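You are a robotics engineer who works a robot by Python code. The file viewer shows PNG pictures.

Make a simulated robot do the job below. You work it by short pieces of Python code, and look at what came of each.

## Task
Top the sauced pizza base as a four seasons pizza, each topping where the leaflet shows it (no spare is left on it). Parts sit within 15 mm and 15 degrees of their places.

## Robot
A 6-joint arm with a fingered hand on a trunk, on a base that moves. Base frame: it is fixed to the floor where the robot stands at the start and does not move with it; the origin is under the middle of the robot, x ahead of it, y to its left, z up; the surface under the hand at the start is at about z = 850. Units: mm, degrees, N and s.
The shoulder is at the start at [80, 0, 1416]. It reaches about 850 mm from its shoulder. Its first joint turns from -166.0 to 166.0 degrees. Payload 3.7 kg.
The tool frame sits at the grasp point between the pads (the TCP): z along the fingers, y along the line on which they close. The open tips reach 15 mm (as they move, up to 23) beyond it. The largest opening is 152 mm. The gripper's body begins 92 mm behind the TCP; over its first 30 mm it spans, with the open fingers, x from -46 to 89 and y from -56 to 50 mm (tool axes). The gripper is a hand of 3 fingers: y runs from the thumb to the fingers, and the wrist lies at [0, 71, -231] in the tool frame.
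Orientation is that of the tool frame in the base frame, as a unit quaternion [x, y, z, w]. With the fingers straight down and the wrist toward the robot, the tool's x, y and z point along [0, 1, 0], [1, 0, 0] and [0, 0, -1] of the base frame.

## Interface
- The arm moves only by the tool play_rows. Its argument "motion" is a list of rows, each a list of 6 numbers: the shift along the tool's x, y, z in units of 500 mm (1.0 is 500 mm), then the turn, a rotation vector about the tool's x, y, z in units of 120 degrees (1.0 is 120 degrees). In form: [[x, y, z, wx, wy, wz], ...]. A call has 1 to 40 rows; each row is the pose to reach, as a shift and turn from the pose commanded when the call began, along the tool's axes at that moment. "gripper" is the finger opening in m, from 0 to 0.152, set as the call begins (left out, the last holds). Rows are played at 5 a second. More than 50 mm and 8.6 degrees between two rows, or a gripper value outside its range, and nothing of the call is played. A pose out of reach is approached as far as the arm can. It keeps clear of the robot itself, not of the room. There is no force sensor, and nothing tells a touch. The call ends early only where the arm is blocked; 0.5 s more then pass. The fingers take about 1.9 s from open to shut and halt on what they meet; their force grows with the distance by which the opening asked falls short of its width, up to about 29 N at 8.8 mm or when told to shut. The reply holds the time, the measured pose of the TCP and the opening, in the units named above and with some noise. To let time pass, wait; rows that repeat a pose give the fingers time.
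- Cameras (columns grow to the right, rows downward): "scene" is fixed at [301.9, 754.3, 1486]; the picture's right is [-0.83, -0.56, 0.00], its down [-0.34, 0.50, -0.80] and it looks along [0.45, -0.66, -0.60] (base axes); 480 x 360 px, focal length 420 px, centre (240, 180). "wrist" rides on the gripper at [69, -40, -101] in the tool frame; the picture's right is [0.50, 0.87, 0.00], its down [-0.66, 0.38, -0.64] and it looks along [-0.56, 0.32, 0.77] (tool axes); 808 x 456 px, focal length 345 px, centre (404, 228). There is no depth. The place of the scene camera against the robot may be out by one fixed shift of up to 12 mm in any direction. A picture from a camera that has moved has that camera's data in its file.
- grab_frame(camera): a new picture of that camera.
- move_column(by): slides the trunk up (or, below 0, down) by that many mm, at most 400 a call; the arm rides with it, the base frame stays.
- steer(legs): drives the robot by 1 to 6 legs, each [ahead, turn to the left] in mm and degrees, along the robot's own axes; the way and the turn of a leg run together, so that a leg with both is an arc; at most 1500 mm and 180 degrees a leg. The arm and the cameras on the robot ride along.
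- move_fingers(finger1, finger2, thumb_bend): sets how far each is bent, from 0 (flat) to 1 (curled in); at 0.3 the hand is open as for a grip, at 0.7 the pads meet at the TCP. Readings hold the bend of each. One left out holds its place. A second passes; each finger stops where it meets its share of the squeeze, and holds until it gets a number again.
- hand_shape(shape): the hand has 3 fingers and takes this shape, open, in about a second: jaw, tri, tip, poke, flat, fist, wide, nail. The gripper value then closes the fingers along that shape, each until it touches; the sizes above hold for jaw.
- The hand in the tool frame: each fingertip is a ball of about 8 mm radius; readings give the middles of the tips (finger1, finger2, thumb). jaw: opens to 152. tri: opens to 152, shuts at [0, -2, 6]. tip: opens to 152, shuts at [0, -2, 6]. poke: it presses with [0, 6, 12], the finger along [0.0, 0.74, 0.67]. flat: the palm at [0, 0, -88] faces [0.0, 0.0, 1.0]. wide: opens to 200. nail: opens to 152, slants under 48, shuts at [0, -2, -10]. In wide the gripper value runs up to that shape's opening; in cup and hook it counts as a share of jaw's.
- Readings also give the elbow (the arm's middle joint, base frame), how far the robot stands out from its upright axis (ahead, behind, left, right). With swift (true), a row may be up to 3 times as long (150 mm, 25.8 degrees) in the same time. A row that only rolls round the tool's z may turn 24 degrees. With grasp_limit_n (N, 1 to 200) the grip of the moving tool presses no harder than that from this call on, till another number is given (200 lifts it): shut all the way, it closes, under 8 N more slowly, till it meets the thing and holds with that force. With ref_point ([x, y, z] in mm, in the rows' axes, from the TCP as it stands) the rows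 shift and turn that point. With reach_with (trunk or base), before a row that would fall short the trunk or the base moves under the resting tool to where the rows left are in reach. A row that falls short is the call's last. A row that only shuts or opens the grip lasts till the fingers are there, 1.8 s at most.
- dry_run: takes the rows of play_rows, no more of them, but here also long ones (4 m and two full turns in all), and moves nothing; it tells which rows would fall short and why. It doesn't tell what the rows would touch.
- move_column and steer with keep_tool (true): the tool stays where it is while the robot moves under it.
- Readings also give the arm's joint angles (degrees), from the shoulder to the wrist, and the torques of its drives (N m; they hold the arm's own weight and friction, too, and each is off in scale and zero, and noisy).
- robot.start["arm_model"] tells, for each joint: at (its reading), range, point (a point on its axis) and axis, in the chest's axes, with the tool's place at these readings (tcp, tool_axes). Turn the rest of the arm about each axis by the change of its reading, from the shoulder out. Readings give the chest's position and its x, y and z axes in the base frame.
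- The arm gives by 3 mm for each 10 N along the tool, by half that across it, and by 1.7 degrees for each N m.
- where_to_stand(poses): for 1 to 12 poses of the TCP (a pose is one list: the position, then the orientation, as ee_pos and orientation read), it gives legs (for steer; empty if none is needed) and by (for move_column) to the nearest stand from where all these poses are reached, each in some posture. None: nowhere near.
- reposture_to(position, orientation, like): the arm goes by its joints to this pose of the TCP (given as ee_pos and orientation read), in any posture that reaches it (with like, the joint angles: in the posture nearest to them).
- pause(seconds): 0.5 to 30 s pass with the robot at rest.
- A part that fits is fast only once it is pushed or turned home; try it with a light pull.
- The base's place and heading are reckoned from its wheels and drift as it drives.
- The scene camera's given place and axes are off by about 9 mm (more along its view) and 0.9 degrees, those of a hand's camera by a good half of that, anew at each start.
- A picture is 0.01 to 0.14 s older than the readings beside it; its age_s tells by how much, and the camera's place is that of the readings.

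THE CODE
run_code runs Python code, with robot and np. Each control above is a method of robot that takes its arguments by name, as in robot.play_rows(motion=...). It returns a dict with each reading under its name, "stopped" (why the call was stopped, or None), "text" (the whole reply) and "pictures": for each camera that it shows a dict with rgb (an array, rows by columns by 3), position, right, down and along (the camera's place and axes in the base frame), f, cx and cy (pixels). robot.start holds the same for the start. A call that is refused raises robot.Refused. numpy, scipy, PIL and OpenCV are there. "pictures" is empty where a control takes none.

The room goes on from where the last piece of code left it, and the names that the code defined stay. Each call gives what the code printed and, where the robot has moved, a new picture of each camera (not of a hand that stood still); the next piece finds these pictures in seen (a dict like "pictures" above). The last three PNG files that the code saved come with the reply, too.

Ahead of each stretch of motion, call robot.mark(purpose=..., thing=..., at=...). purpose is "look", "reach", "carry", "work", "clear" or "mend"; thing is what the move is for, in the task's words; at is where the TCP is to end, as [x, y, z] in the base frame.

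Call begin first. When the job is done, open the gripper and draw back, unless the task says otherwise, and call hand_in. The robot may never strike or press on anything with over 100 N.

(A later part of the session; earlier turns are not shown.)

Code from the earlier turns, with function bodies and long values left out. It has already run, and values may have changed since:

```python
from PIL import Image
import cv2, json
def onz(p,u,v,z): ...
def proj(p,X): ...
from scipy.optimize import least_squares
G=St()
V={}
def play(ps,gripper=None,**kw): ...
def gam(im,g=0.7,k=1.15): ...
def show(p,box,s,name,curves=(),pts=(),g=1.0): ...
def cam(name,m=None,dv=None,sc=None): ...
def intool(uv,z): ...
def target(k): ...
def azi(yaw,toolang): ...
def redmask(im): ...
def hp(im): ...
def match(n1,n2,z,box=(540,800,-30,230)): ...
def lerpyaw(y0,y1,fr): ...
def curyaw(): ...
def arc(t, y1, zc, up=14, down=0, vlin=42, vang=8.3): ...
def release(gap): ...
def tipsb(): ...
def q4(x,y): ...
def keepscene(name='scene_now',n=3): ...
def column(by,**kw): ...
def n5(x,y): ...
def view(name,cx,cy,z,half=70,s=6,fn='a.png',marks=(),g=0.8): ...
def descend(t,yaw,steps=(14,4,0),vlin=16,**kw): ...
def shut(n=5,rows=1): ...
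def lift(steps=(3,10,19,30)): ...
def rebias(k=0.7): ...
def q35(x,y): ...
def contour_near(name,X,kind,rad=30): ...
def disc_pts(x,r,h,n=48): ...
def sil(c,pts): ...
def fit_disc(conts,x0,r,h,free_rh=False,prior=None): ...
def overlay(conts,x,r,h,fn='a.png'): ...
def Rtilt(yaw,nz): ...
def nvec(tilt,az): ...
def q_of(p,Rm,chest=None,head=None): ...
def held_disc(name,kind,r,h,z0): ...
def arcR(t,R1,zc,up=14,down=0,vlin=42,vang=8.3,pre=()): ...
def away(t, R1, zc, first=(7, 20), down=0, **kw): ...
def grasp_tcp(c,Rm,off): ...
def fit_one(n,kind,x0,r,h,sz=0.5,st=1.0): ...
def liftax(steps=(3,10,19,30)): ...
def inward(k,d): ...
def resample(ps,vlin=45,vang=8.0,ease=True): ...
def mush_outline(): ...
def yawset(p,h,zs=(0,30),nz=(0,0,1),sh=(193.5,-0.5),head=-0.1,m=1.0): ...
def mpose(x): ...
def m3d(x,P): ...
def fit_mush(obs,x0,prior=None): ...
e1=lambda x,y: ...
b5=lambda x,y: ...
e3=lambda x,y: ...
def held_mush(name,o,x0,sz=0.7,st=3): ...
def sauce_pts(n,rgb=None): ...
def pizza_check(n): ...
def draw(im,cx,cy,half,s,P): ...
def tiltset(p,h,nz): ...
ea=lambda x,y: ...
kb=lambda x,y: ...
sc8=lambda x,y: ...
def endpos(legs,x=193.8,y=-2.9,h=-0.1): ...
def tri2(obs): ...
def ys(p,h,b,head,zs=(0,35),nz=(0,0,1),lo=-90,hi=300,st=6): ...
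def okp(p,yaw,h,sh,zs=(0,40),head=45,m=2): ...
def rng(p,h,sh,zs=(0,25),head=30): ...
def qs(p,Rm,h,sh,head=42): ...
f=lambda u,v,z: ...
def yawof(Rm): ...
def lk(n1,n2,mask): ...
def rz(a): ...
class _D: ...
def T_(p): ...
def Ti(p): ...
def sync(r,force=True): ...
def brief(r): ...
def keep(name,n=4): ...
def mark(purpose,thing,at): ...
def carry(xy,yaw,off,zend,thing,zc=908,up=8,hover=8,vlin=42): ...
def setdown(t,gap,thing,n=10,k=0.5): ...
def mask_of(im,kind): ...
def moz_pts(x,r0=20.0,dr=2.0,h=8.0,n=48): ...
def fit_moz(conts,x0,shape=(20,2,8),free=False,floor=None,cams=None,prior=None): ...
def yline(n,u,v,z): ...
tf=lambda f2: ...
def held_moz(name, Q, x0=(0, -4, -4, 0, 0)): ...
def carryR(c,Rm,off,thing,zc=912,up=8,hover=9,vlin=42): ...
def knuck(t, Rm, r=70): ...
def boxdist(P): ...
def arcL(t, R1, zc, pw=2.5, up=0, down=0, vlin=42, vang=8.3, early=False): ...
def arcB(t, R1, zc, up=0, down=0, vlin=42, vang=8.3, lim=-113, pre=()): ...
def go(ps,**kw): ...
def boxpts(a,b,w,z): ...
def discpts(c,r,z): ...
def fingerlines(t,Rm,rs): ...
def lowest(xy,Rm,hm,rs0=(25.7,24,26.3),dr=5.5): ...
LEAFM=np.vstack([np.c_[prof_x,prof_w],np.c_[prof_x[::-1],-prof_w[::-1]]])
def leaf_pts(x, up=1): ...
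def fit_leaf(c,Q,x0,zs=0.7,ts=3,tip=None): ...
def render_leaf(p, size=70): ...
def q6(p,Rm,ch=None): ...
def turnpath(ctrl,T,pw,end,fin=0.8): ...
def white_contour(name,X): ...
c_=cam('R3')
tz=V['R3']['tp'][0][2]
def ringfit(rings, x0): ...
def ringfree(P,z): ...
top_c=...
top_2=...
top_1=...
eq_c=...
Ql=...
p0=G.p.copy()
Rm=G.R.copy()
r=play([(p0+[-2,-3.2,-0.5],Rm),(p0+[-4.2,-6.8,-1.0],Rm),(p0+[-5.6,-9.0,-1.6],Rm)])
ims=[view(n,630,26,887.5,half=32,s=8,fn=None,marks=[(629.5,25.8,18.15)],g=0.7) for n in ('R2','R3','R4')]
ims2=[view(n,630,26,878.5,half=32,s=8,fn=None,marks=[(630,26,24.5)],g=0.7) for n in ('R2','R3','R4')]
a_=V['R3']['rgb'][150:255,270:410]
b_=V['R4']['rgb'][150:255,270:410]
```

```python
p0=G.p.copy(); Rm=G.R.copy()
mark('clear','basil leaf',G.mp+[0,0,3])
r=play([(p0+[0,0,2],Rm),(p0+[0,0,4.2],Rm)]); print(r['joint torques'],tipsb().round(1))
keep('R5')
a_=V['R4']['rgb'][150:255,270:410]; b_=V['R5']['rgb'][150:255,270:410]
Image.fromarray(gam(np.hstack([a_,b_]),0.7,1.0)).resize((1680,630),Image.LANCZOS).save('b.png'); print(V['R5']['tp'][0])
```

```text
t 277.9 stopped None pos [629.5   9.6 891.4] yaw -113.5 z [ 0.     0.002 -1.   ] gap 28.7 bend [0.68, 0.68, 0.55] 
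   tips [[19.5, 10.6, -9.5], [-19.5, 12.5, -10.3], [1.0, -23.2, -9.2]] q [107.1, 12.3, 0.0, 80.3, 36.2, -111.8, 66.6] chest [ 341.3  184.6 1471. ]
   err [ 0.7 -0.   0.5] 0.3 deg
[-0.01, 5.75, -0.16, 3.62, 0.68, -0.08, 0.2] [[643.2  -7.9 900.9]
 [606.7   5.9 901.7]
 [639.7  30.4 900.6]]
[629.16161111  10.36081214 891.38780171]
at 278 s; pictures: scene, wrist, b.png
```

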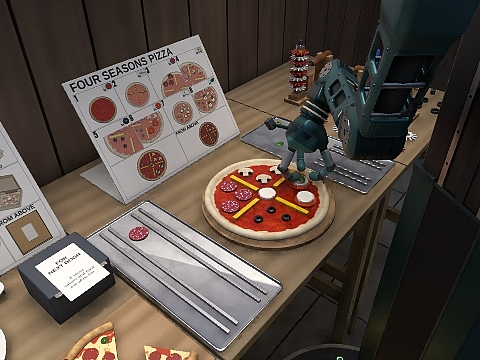

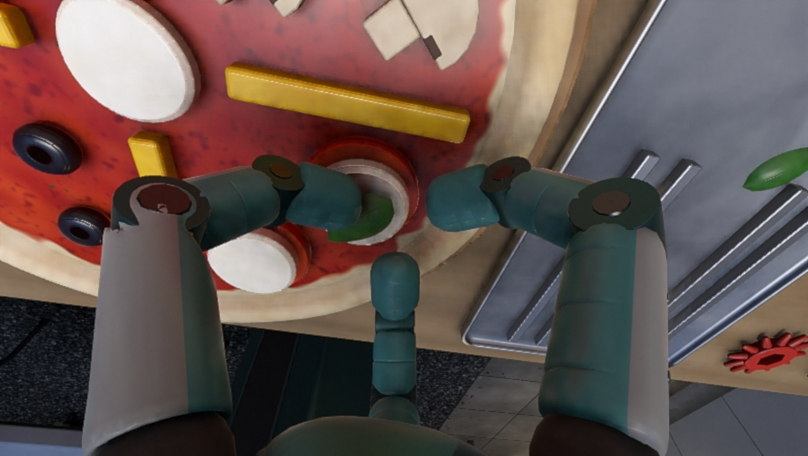

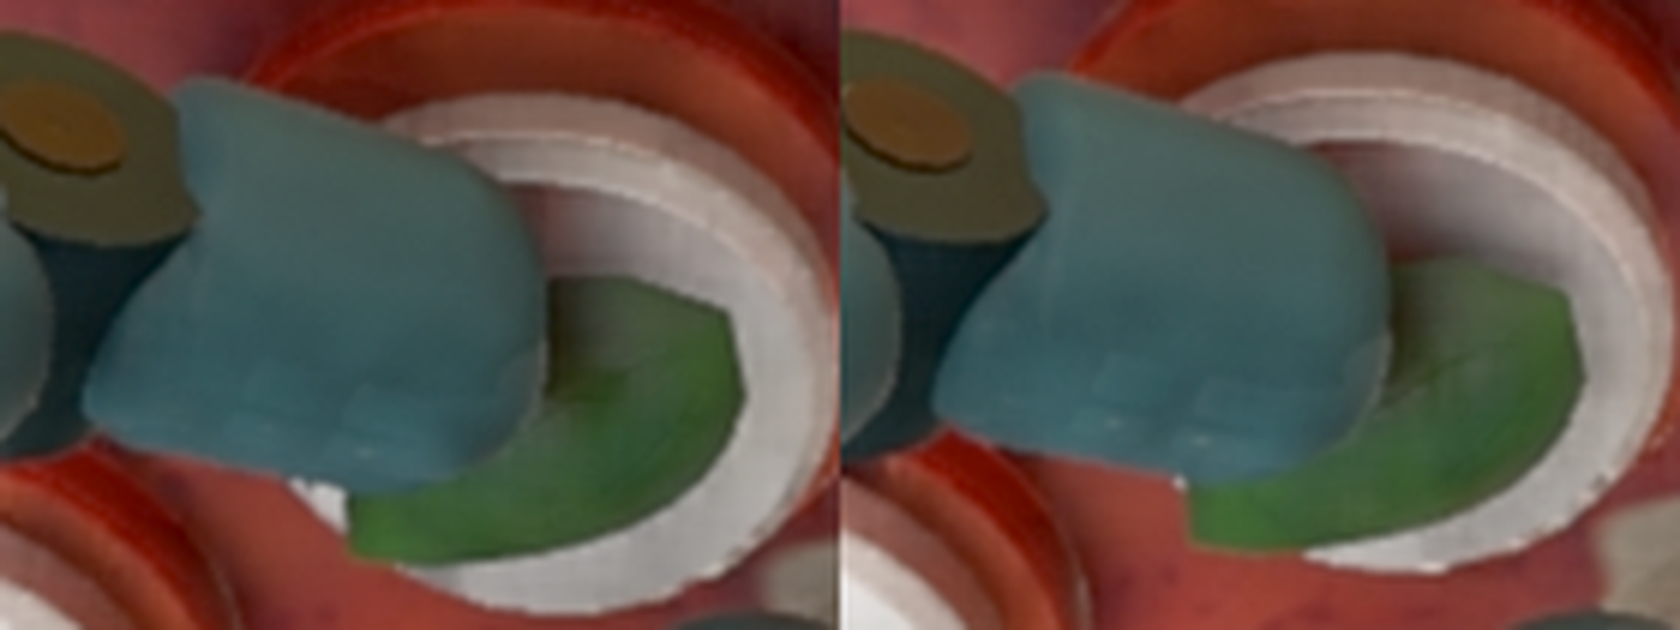

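```python
rebias(0.5)
Rm0=G.R.copy(); Pn=G.p+Rm0@np.array([0.7,-18.5,0.5]); off_=np.array([0.7,-18.5,0.5])
ps=[]
for tl,dz in ((3,0),(6,-0.8),(9,-2.0),(9,-2.5)):
    Rm=Rtilt(yawof(Rm0),nvec(tl,yawof(Rm0))); ps.append((Pn+[0,0,dz]-Rm@off_,Rm))
print([q_of(*p) for p in ps])
mark('mend','basil leaf',ps[-1][0])
r=go(ps); print(r['joint torques'],tipsb().round(1))
keep('R6')
a_=V['R5']['rgb'][150:255,270:410]; b_=V['R6']['rgb'][150:255,270:410]
Image.fromarray(gam(np.hstack([a_,b_]),0.7,1.0)).resize((1680,630),Image.LANCZOS).save('b.png'); print(V['R6']['tp'][0])
```

```text
[[109.0, 13.0, 78.0, 38.0, -113.0, 65.0], [110.0, 15.0, 74.0, 40.0, -113.0, 64.0], [112.0, 16.0, 70.0, 42.0, -114.0, 62.0], [112.0, 16.0, 70.0, 42.0, -114.0, 62.0]]
t 278.9 stopped None pos [630.7   9.7 886.7] yaw -113.6 z [ 0.063  0.146 -0.987] gap 29.8 bend [0.68, 0.68, 0.54] 
   tips [[19.5, 10.6, -9.5], [-19.5, 12.5, -10.3], [0.0, -24.3, -11.2]] q [111.5, 16.5, 0.0, 69.9, 42.0, -113.7, 62.1] chest [ 341.3  184.4 1471. ]
   err [ 1.5 -0.   1. ] 0.2 deg
[-0.36, 7.3, -1.06, 3.73, 0.58, -0.24, 0.19] [[643.8  -9.1 894.4]
 [607.3   4.7 894.9]
 [639.6  30.1 901.6]]
[630.33817723   9.76327873 886.29872905]
at 279 s; pictures: scene, wrist, b.png
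```

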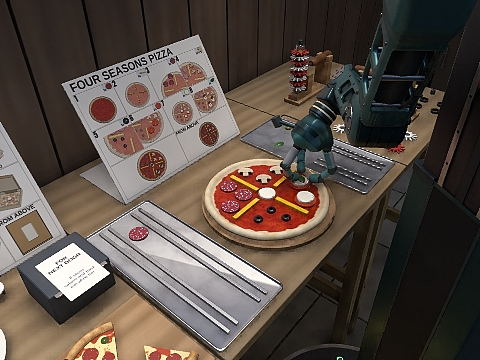

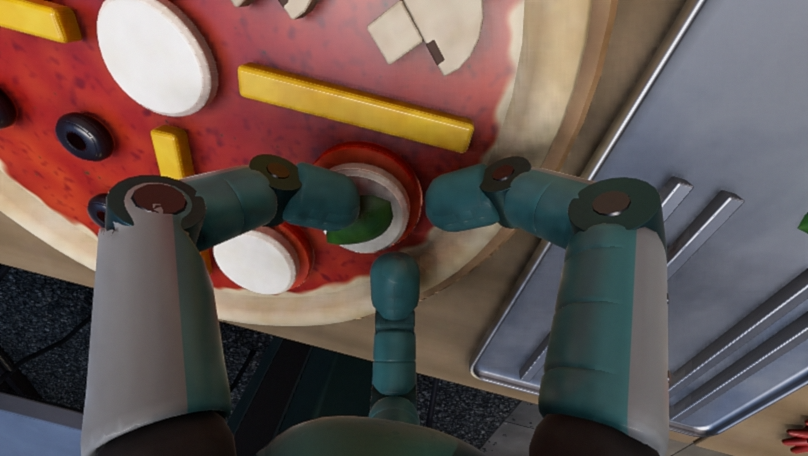

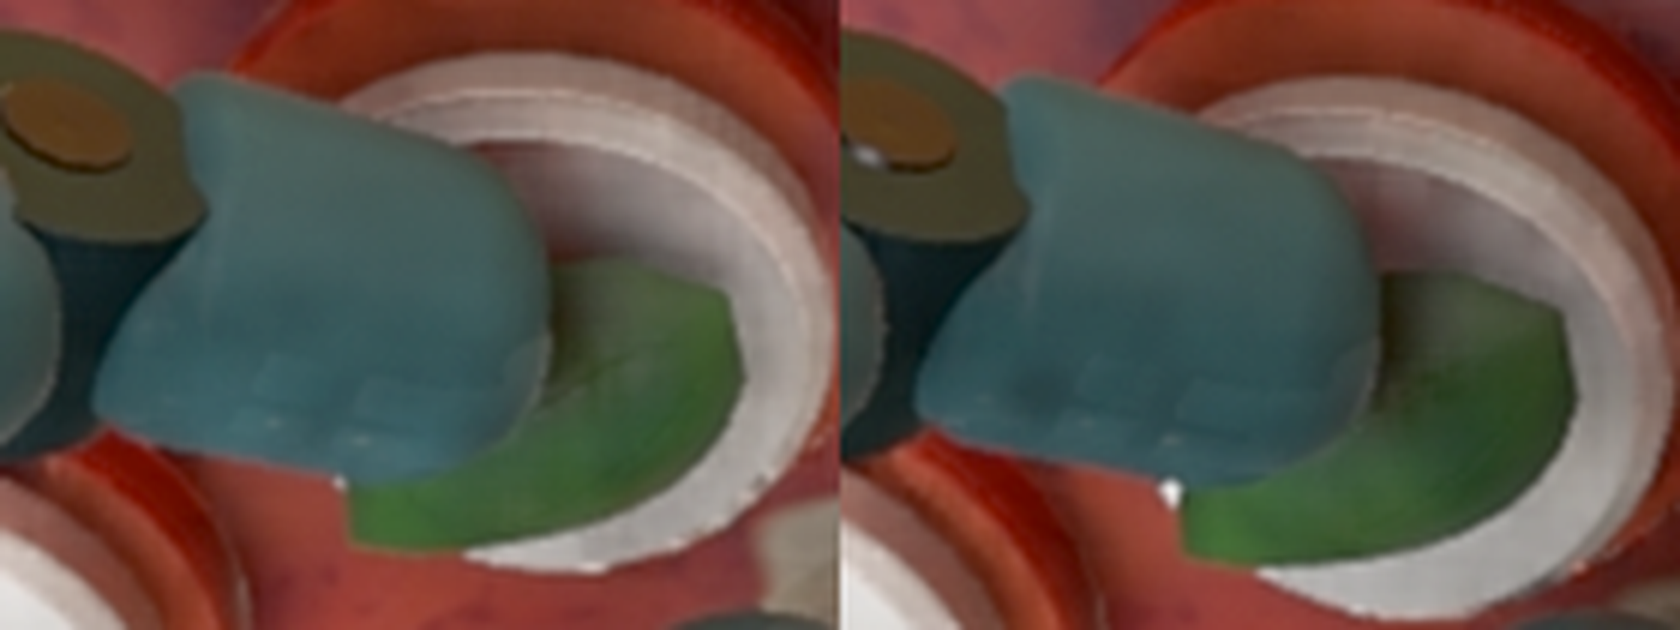

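```python
ps=[]
for tl,dz in ((6,-1.0),(3,-0.8),(0,-1.2),(0,-1.5)):
    Rm=Rtilt(yawof(Rm0),nvec(tl+1e-6,yawof(Rm0))); ps.append((Pn+[0,0,dz]-Rm@off_,Rm))
r=go(ps); print(r['joint torques'],tipsb().round(1))
keep('R7')
Image.fromarray(gam(np.hstack([V[n]['rgb'][175:255,300:410] for n in ('R4','R7','R5')]),0.7,1.0)).resize((1980,480),Image.LANCZOS).save('b.png'); print(V['R7']['tp'][0])
view('R7',630,26,887.5,half=32,s=10,fn='a.png',marks=[(629.5,25.8,18.15)],g=0.7);
```

```text
t 279.9 stopped None pos [630.4  10.1 891.4] yaw -113.6 z [ 0.005  0.003 -1.   ] gap 29.3 bend [0.68, 0.68, 0.54] 
   tips [[19.5, 10.6, -9.5], [-19.5, 12.5, -10.3], [-0.5, -22.8, -10.1]] q [107.3, 12.2, 0.0, 80.2, 36.4, -111.6, 66.2] chest [ 341.3  184.7 1471. ]
   err [1.2 0.5 1.8] 0.3 deg
[-0.23, 5.54, 0.03, 3.9, 0.6, 0.06, 0.23] [[644.   -7.5 900.9]
 [607.5   6.4 901.6]
 [639.1  31.2 901.6]]
[629.32380501   9.47133463 891.16622458]
at 280 s; pictures: scene, wrist, b.png, a.png
```

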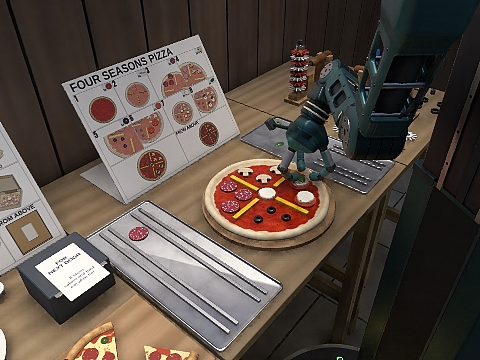

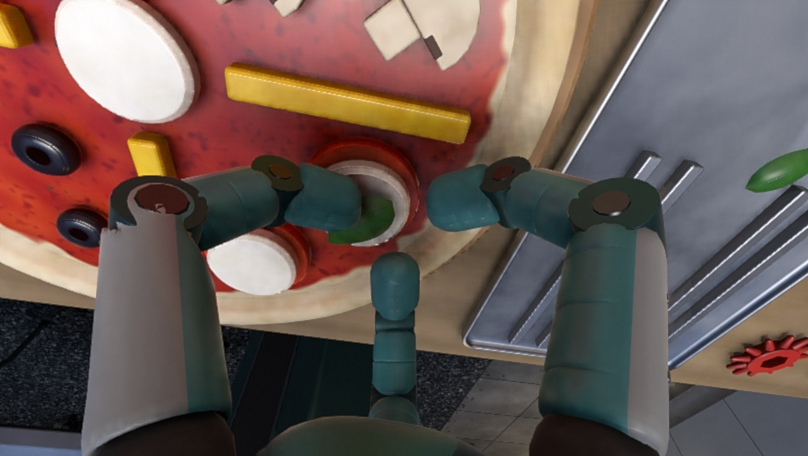

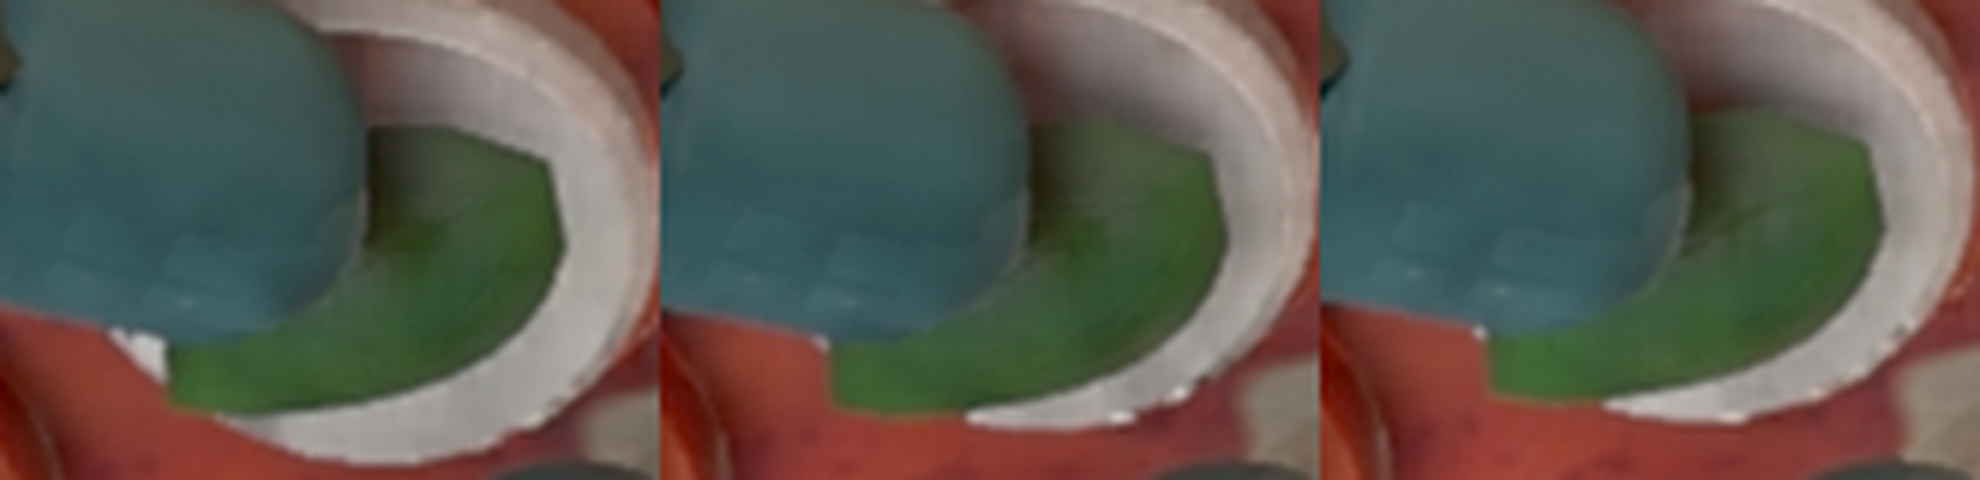

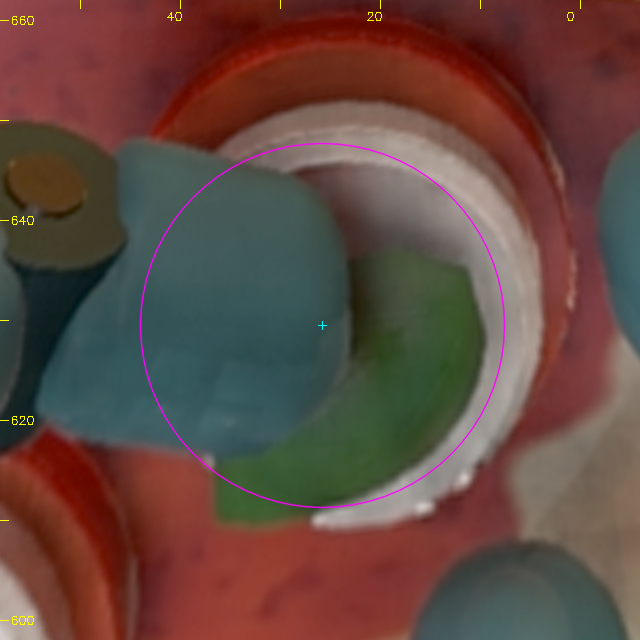

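```python
r=robot.pause(seconds=15); sync(r,False); brief(r)
keep('R8')
Image.fromarray(gam(np.hstack([V[n]['rgb'][175:255,300:410] for n in ('R7','R8')]),0.7,1.0)).resize((1760,640),Image.LANCZOS).save('b.png'); print(V['R8']['tp'][0])
```

```text
t 294.9 stopped None pos [630.3   9.9 891.4] yaw -113.6 z [ 0.005  0.005 -1.   ] gap 29.5 bend [0.68, 0.68, 0.54] 
   tips [[19.5, 10.6, -9.5], [-19.5, 12.5, -10.3], [-0.5, -22.8, -10.1]] q [107.3, 12.2, 0.0, 80.1, 36.4, -111.6, 66.2] chest [ 341.3  184.6 1471. ]
[629.27610008   9.29492552 891.17494003]
at 295 s; pictures: scene, wrist, b.png
```

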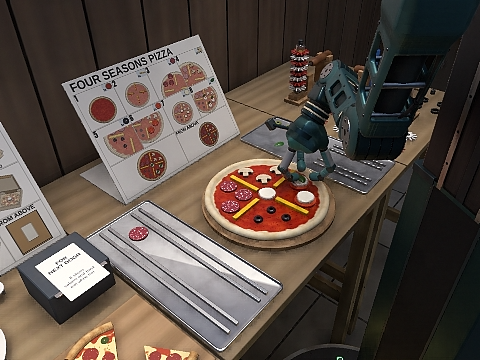

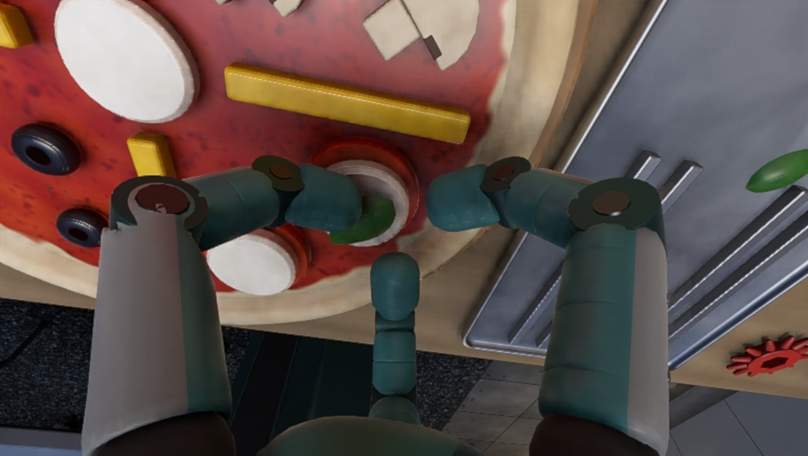

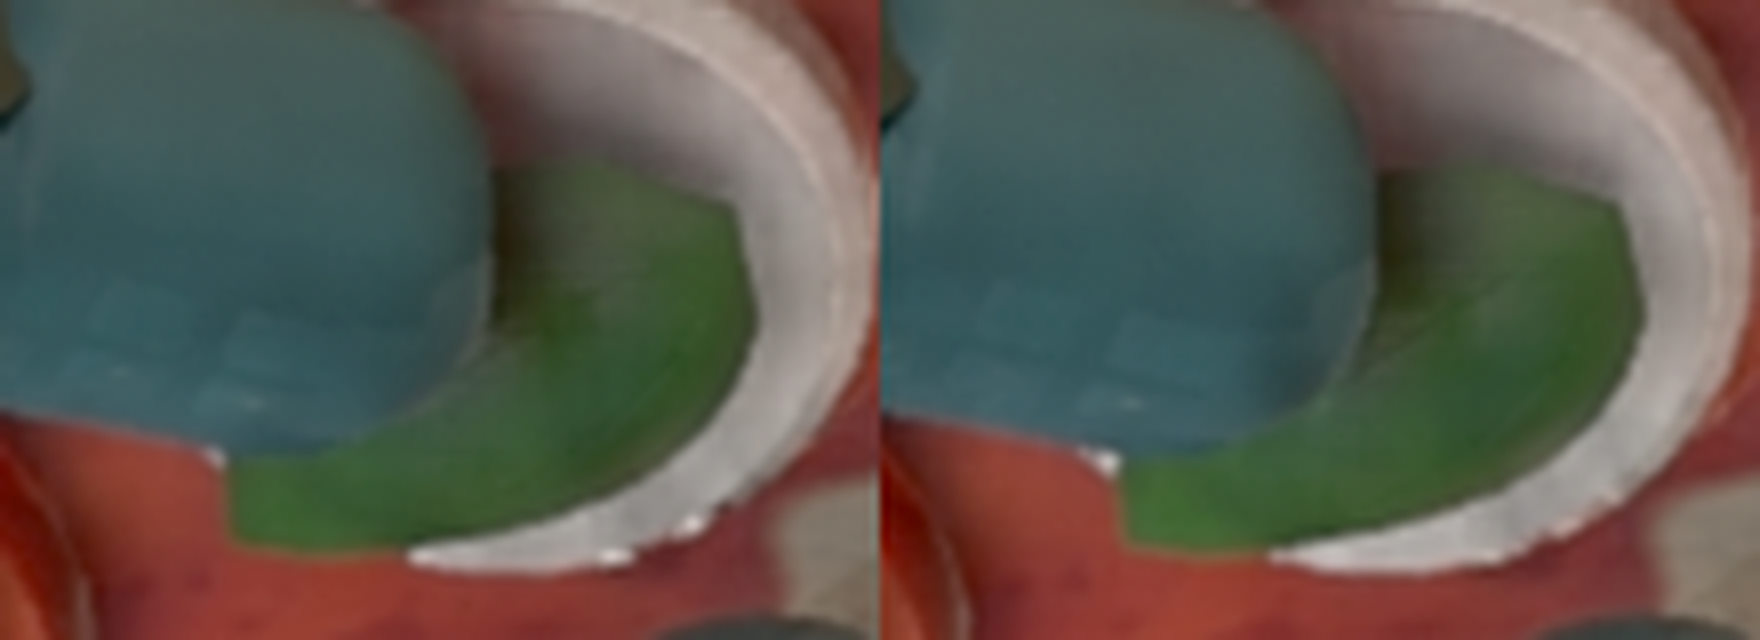

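```python
d_=np.abs(V['R7']['rgb'].astype(int)-V['R8']['rgb'].astype(int)).sum(2)
Image.fromarray(np.clip(d_*3,0,255).astype(np.uint8)).resize((1616,912),Image.BILINEAR).save('a.png')
Image.fromarray(gam(np.hstack([V[n]['rgb'][215:305,195:325] for n in ('R5','R7','R8')]),0.8,1.0)).resize((1950,450),Image.LANCZOS).save('b.png')
```

```text
at 295 s; pictures: a.png, b.png
```

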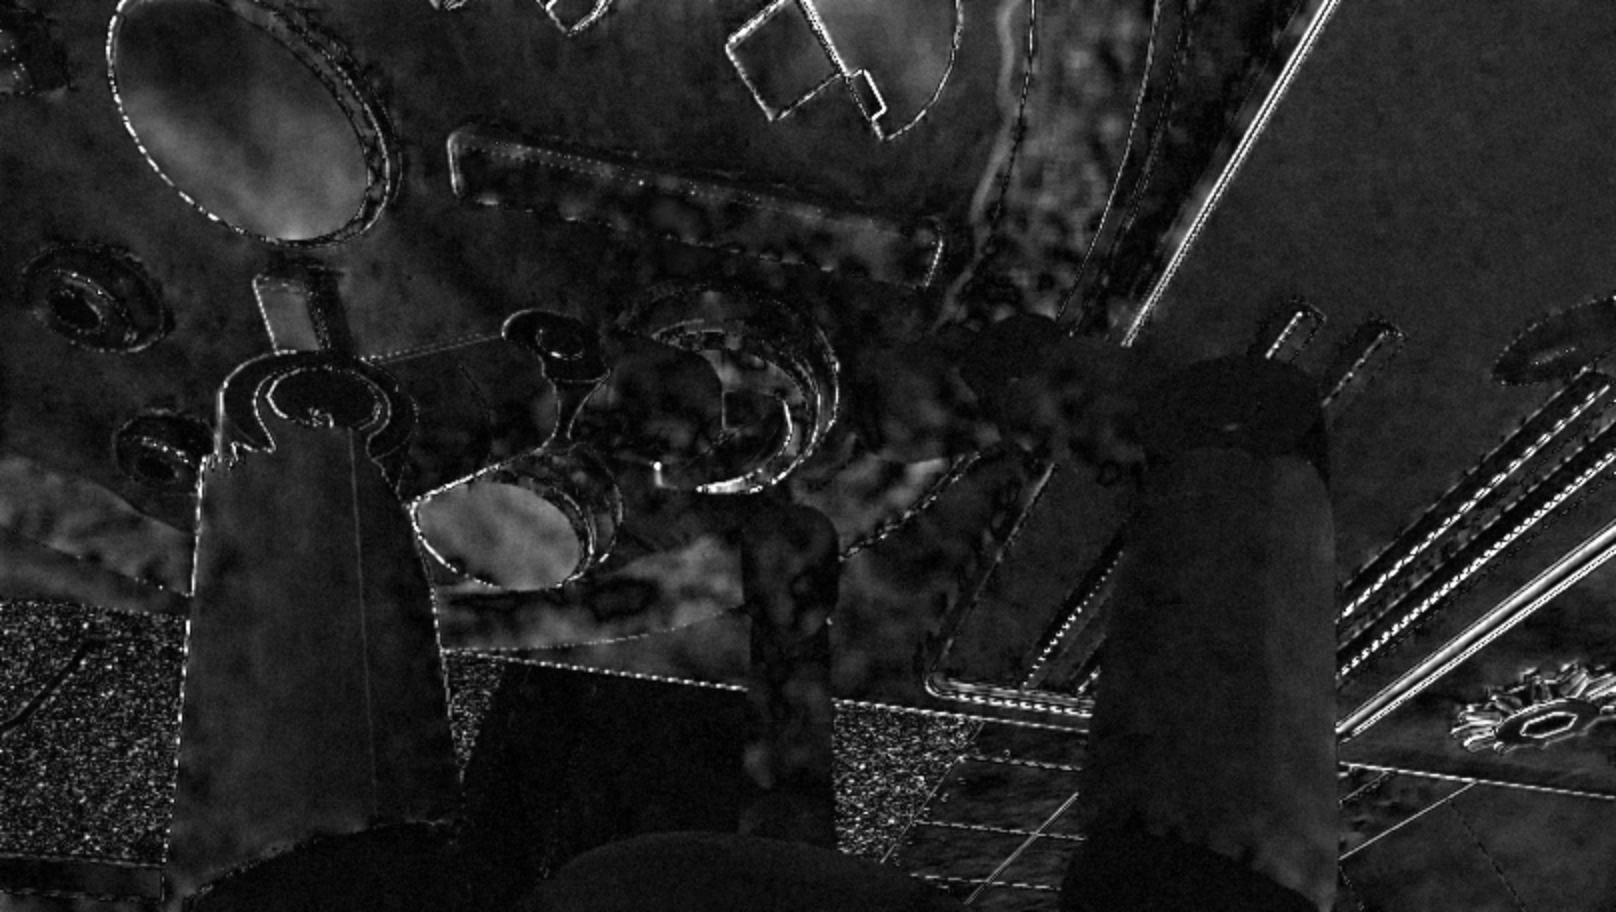

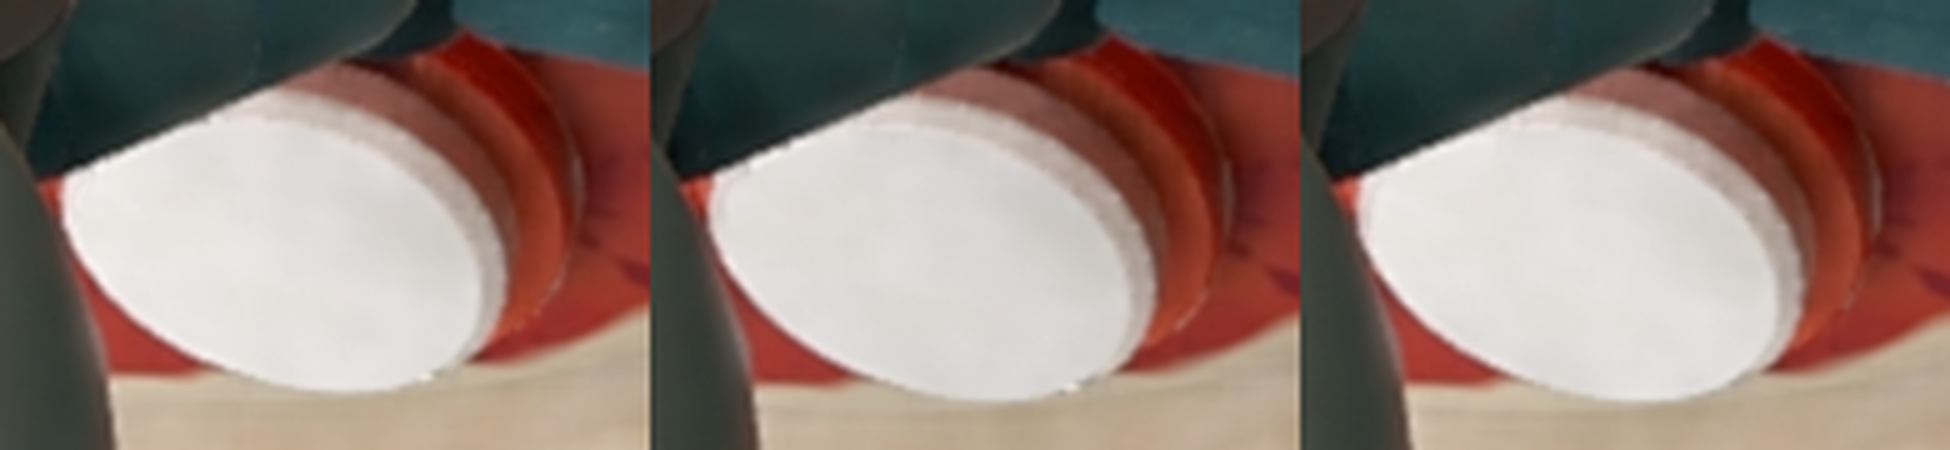

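```python
p=keep('s0'); s=keepscene('sc0')
print(G.mp, yawof(G.mR), tipsb().round(1), G.r['fingertips'], G.r['bend'])
Image.fromarray(gam(p['rgb'],0.8,1.0)).save('a.png')
uv=proj(cam('s0'),np.array([629,24,893.]));print(uv)
b=(int(uv[0]-110),int(uv[1]-90),int(uv[0]+110),int(uv[1]+90))
show(p,b,5,'b.png',g=0.7)
Image.fromarray(s['rgb']).resize((1440,1080),Image.LANCZOS).save('c.png')
print(G.r['text'])
```

```text
[630.32523646   9.89547811 891.4       ] -113.64017557679828 [[643.9  -7.7 900.9]
 [607.4   6.2 901.6]
 [639.   30.9 901.7]] [[19.5, 10.6, -9.5], [-19.5, 12.5, -10.3], [-0.5, -22.8, -10.1]] [0.68, 0.68, 0.54]
[357.05008069 218.63346281]
time: 294.9
ee_pos: [629.6, -2.7, 891.4]
orientation: [0.975, -0.22, 0.002, -0.003]
finger_gap: 29.5
shape: nail
bend: [0.68, 0.68, 0.54]
fingertips: [[19.5, 10.6, -9.5], [-19.5, 12.5, -10.3], [-0.5, -22.8, -10.1]]
joint angles: [107.3, 12.2, 0.0, 80.1, 36.4, -111.6, 66.2]
joint torques: [-0.17, 6.42, -0.16, 4.04, 0.59, -0.06, 0.24]
elbow: [457.5, 154.1, 1144.0]
trunk travel left (down, up): [-832.0, 8.0]
robot x, y, heading: [346.4, 179.6, 50.4]
stands out: [268.0, 268.0, 304.0, 418.0]
chest position: [346.2, 180.9, 1471.0]
chest axes: [[0.6392, 0.7691, 0.0], [-0.7691, 0.6392, 0.0001], [0.0001, -0.0001, 1.0]]
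at 295 s; pictures: a.png, b.png, c.png
```

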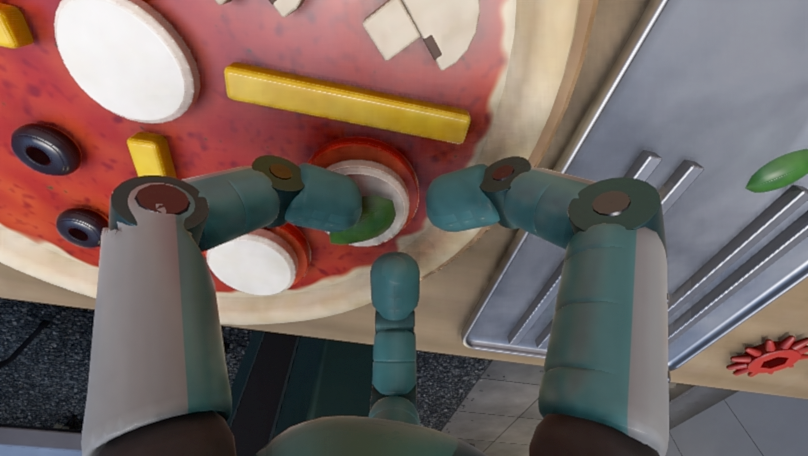

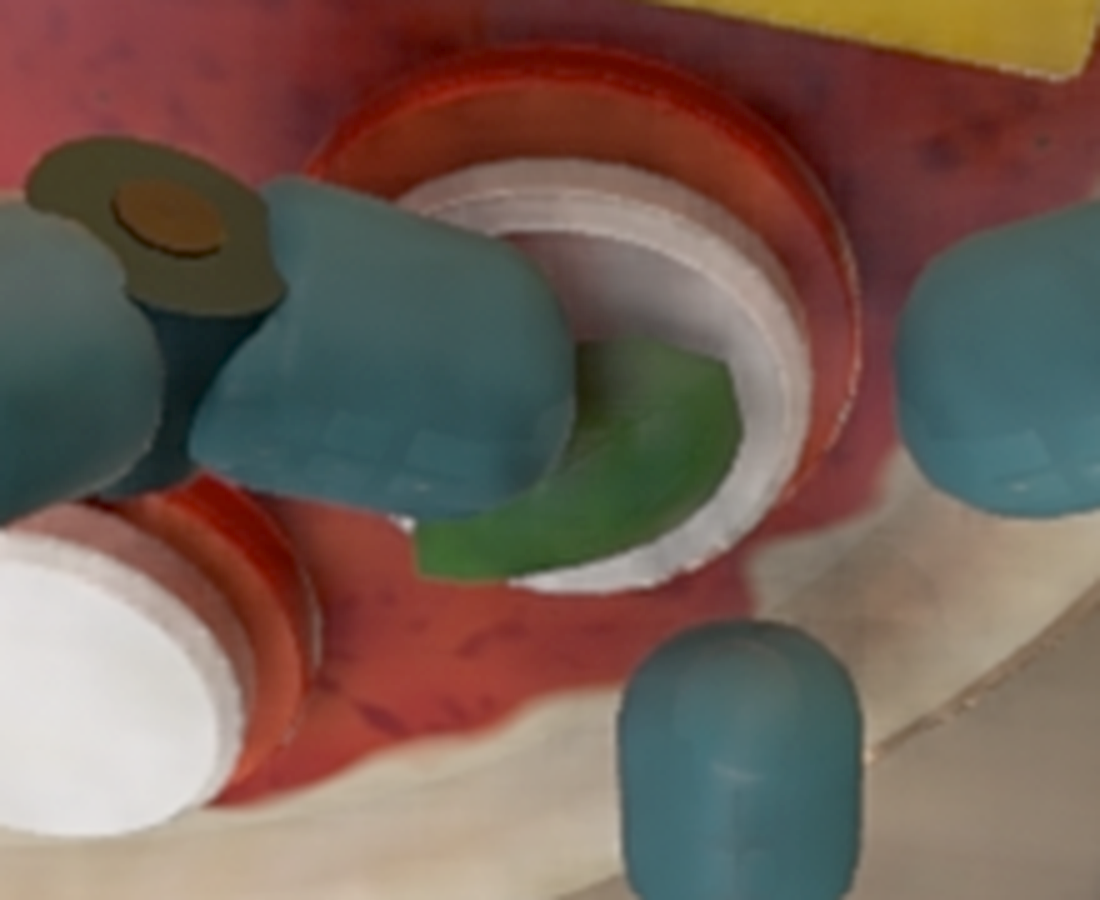

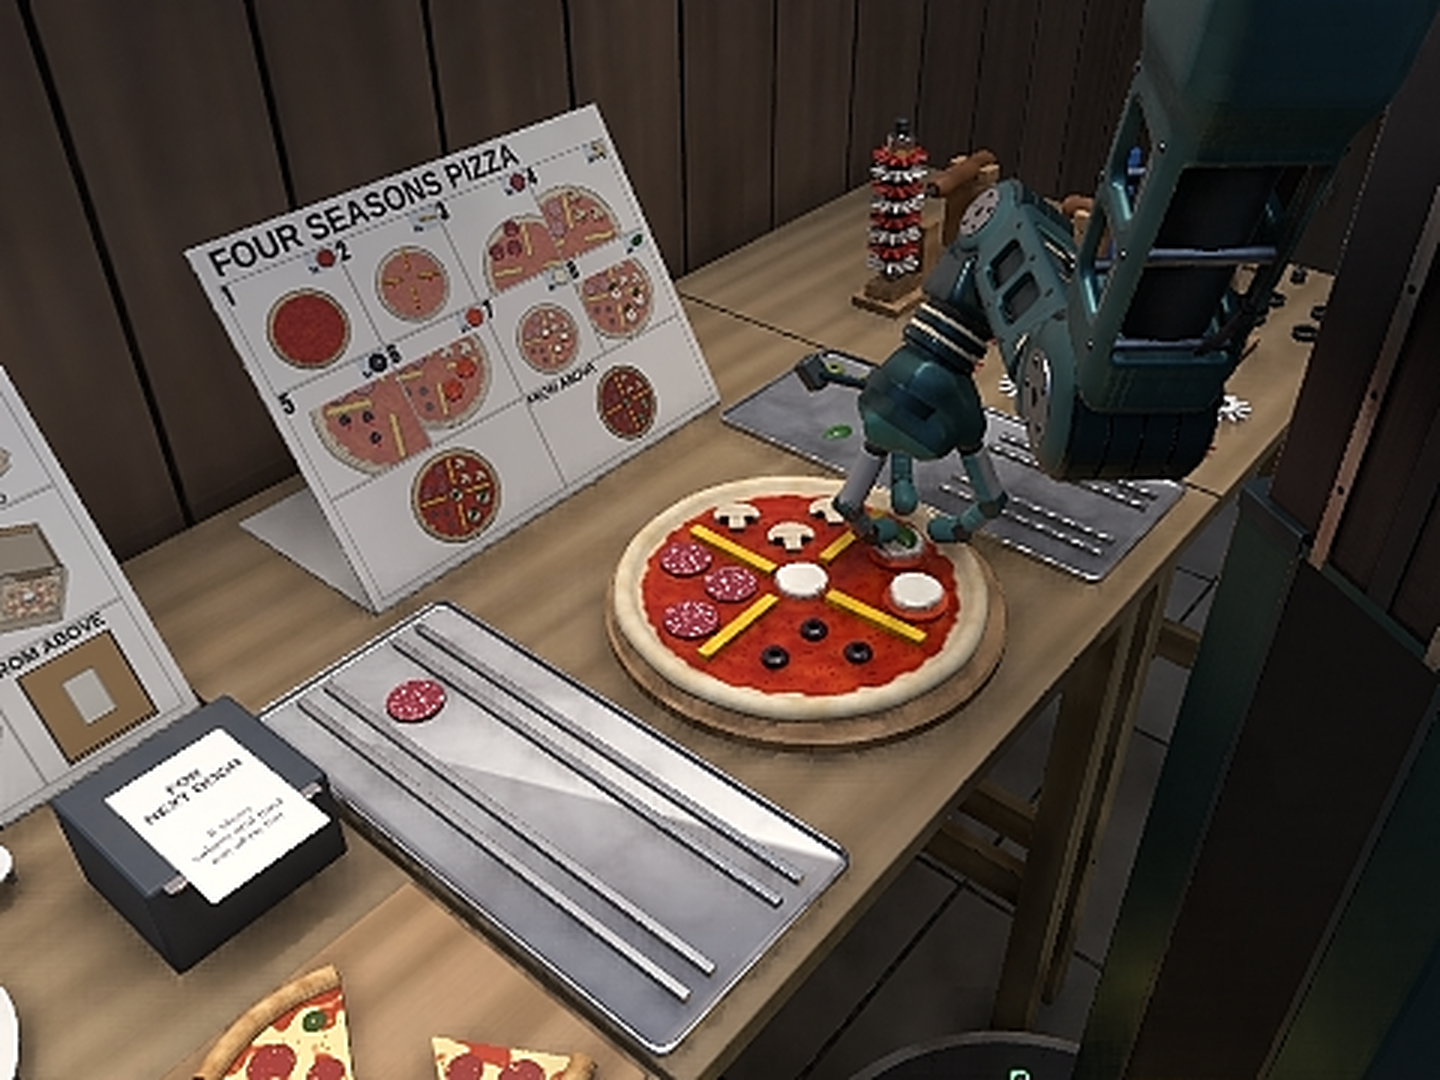

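```python
found={}
def walk(o,path,d=0):
    if d>3: return
    if isinstance(o,dict):
        if 'fingertips' in o and 'finger_gap' in o: found[path]=(o.get('shape'),o['finger_gap'],o['bend'],o['fingertips']); return
        for k,v in list(o.items()):
            if isinstance(v,(dict,list,tuple)): walk(v,path+'.'+str(k),d+1)
    elif isinstance(o,(list,tuple)) and len(o)<200:
        for i,v in enumerate(o):
            if isinstance(v,(dict,)): walk(v,path+'[%d]'%i,d+1)
for k,v in list(globals().items()):
    if not k.startswith('__') and k!='found': walk(v,k)
walk(robot.start,'start')
for k,v in found.items(): print(k,v)
print(list(V.keys()))
print(LEAFM.round(1))
print([k for k in V['s0'].keys()])
```

```text
st ('jaw', 152.0, [0.3, 0.3, 0.3], [[73.2, 42.2, 6.3], [-72.8, 41.6, 6.0], [-0.4, -84.5, 6.1]])
r ('nail', 29.5, [0.68, 0.68, 0.54], [[19.5, 10.6, -9.5], [-19.5, 12.5, -10.3], [-0.5, -22.8, -10.1]])
start ('jaw', 152.0, [0.3, 0.3, 0.3], [[73.2, 42.2, 6.3], [-72.8, 41.6, 6.0], [-0.4, -84.5, 6.1]])
['start', 'drive', 'leaf1', 'A', 'B', 'scene', 'C', 'D', 'E', 'F', 'G', 'H', 'I', 'J', 'K', 'L', 'M', 'N', 'O', 'P', 'P2', 'Q', 'R', 'S', 'T', 'U', 'U2', 'scene_now', 'U3', 'V', 'X', 'Y', 'Z', 'Z2', 'A1', 'A2', 'A3', 'A4', 'A5', 'B1', 'B2', 'B3', 'B4', 'B5', 'B6', 'C1', 'C2', 'C3', 'C4', 'C5', 'D1', 'D2', 'D3', 'D4', 'D5', 'E1', 'E2', 'E3', 'E4', 'E5', 'F0', 'F1', 'F2', 'F3', 'F4', 'F5', 'G1', 'G2', 'G3', 'G4', 'G5', 'H1', 'H2', 'H3', 'H4', 'H5', 'I1', 'I3', 'I4', 'I5', 'J0', 'J1', 'J2', 'J3', 'J4', 'J5', 'K1', 'K2', 'K3', 'K4', 'K5', 'K6', 'L0', 'L1', 'L2', 'L3', 'L4', 'L5', 'L6', 'M0', 'M1', 'scene_pre', 'M2', 'M3', 'M4', 'M5', 'M6', 'M7', 'M8', 'M9', 'M10', 'M11', 'N1', 'N2', 'N3', 'N4', 'N5', 'N6', 'N7', 'N8', 'O1', 'O2', 'O3', 'O4', 'P1', 'P2x', 'P3', 'P4', 'P5',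 'P6', 'P7', 'Q1', 'Q2', 'Q3', 'Q4', 'Q5', 'Q6', 'Q7', 'Q8', 'Q9', 'R1', 'R2', 'R3', 'R4', 'R5', 'R6', 'R7', 'R8', 's0', 'sc0']
[[-16.3   0. ]
 [-14.5   3. ]
 [-12.    6.4]
 [ -9.    8.7]
 [ -6.    9.8]
 [ -2.5  10.2]
 [  1.    9.7]
 [  4.    8.8]
 [  7.    7.4]
 [ 10.    5.4]
 [ 13.    3. ]
 [ 16.3   0. ]
 [ 16.3  -0. ]
 [ 13.   -3. ]
 [ 10.   -5.4]
 [  7.   -7.4]
 [  4.   -8.8]
 [  1.   -9.7]
 [ -2.5 -10.2]
 [ -6.   -9.8]
 [ -9.   -8.7]
 [-12.   -6.4]
 [-14.5  -3. ]
 [-16.3  -0. ]]
['position', 'right', 'down', 'along', 'f', 'cx', 'cy', 'age_s', 'rgb', 'name', 'tcp', 'Rm', 'cp', 'cR', 'tp']
at 295 s; pictures: none, as the robot has not moved
```

```python
names=['start','A','M1','M3','N3','O2','Q3','Q6','R2']
ims=[]
for n in names:
    im=V[n]['rgb']
    if im.shape[:2]!=(456,808): im=cv2.resize(im,(808,456))
    im=np.ascontiguousarray(gam(im,0.8,1.0)); cv2.putText(im,n,(10,30),0,1,(255,255,0),2); ims.append(cv2.resize(im,(606,342)))
Image.fromarray(np.vstack([np.hstack(ims[i:i+3]) for i in (0,3,6)])).save('a.png')
ims=[]
for n in ['Q8','Q9','R1','R2','R3','R4','R5','R6','R7','R8','s0','s0']:
    im=np.array(Image.fromarray(V[n]['rgb']).crop((290,140,470,290)).resize((450,375),Image.LANCZOS))
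    im=np.ascontiguousarray(gam(im,0.7,1.0)); cv2.putText(im,n+' z%.0f'%V[n]['tcp'][2],(10,30),0,0.8,(255,255,0),2); ims.append(im)
Image.fromarray(np.vstack([np.hstack(ims[i:i+4]) for i in (0,4,8)])).save('b.png')
print(V['R2']['tp'])
```

```text
(array([635.0569277 ,  19.1419324 , 888.17808689]), array([[ 0.91708247, -0.39869645, -0.00093544],
       [-0.39869368, -0.91708138,  0.00225563],
       [-0.00175719, -0.00169565, -0.99999702]]))
at 295 s; pictures: a.png, b.png
```

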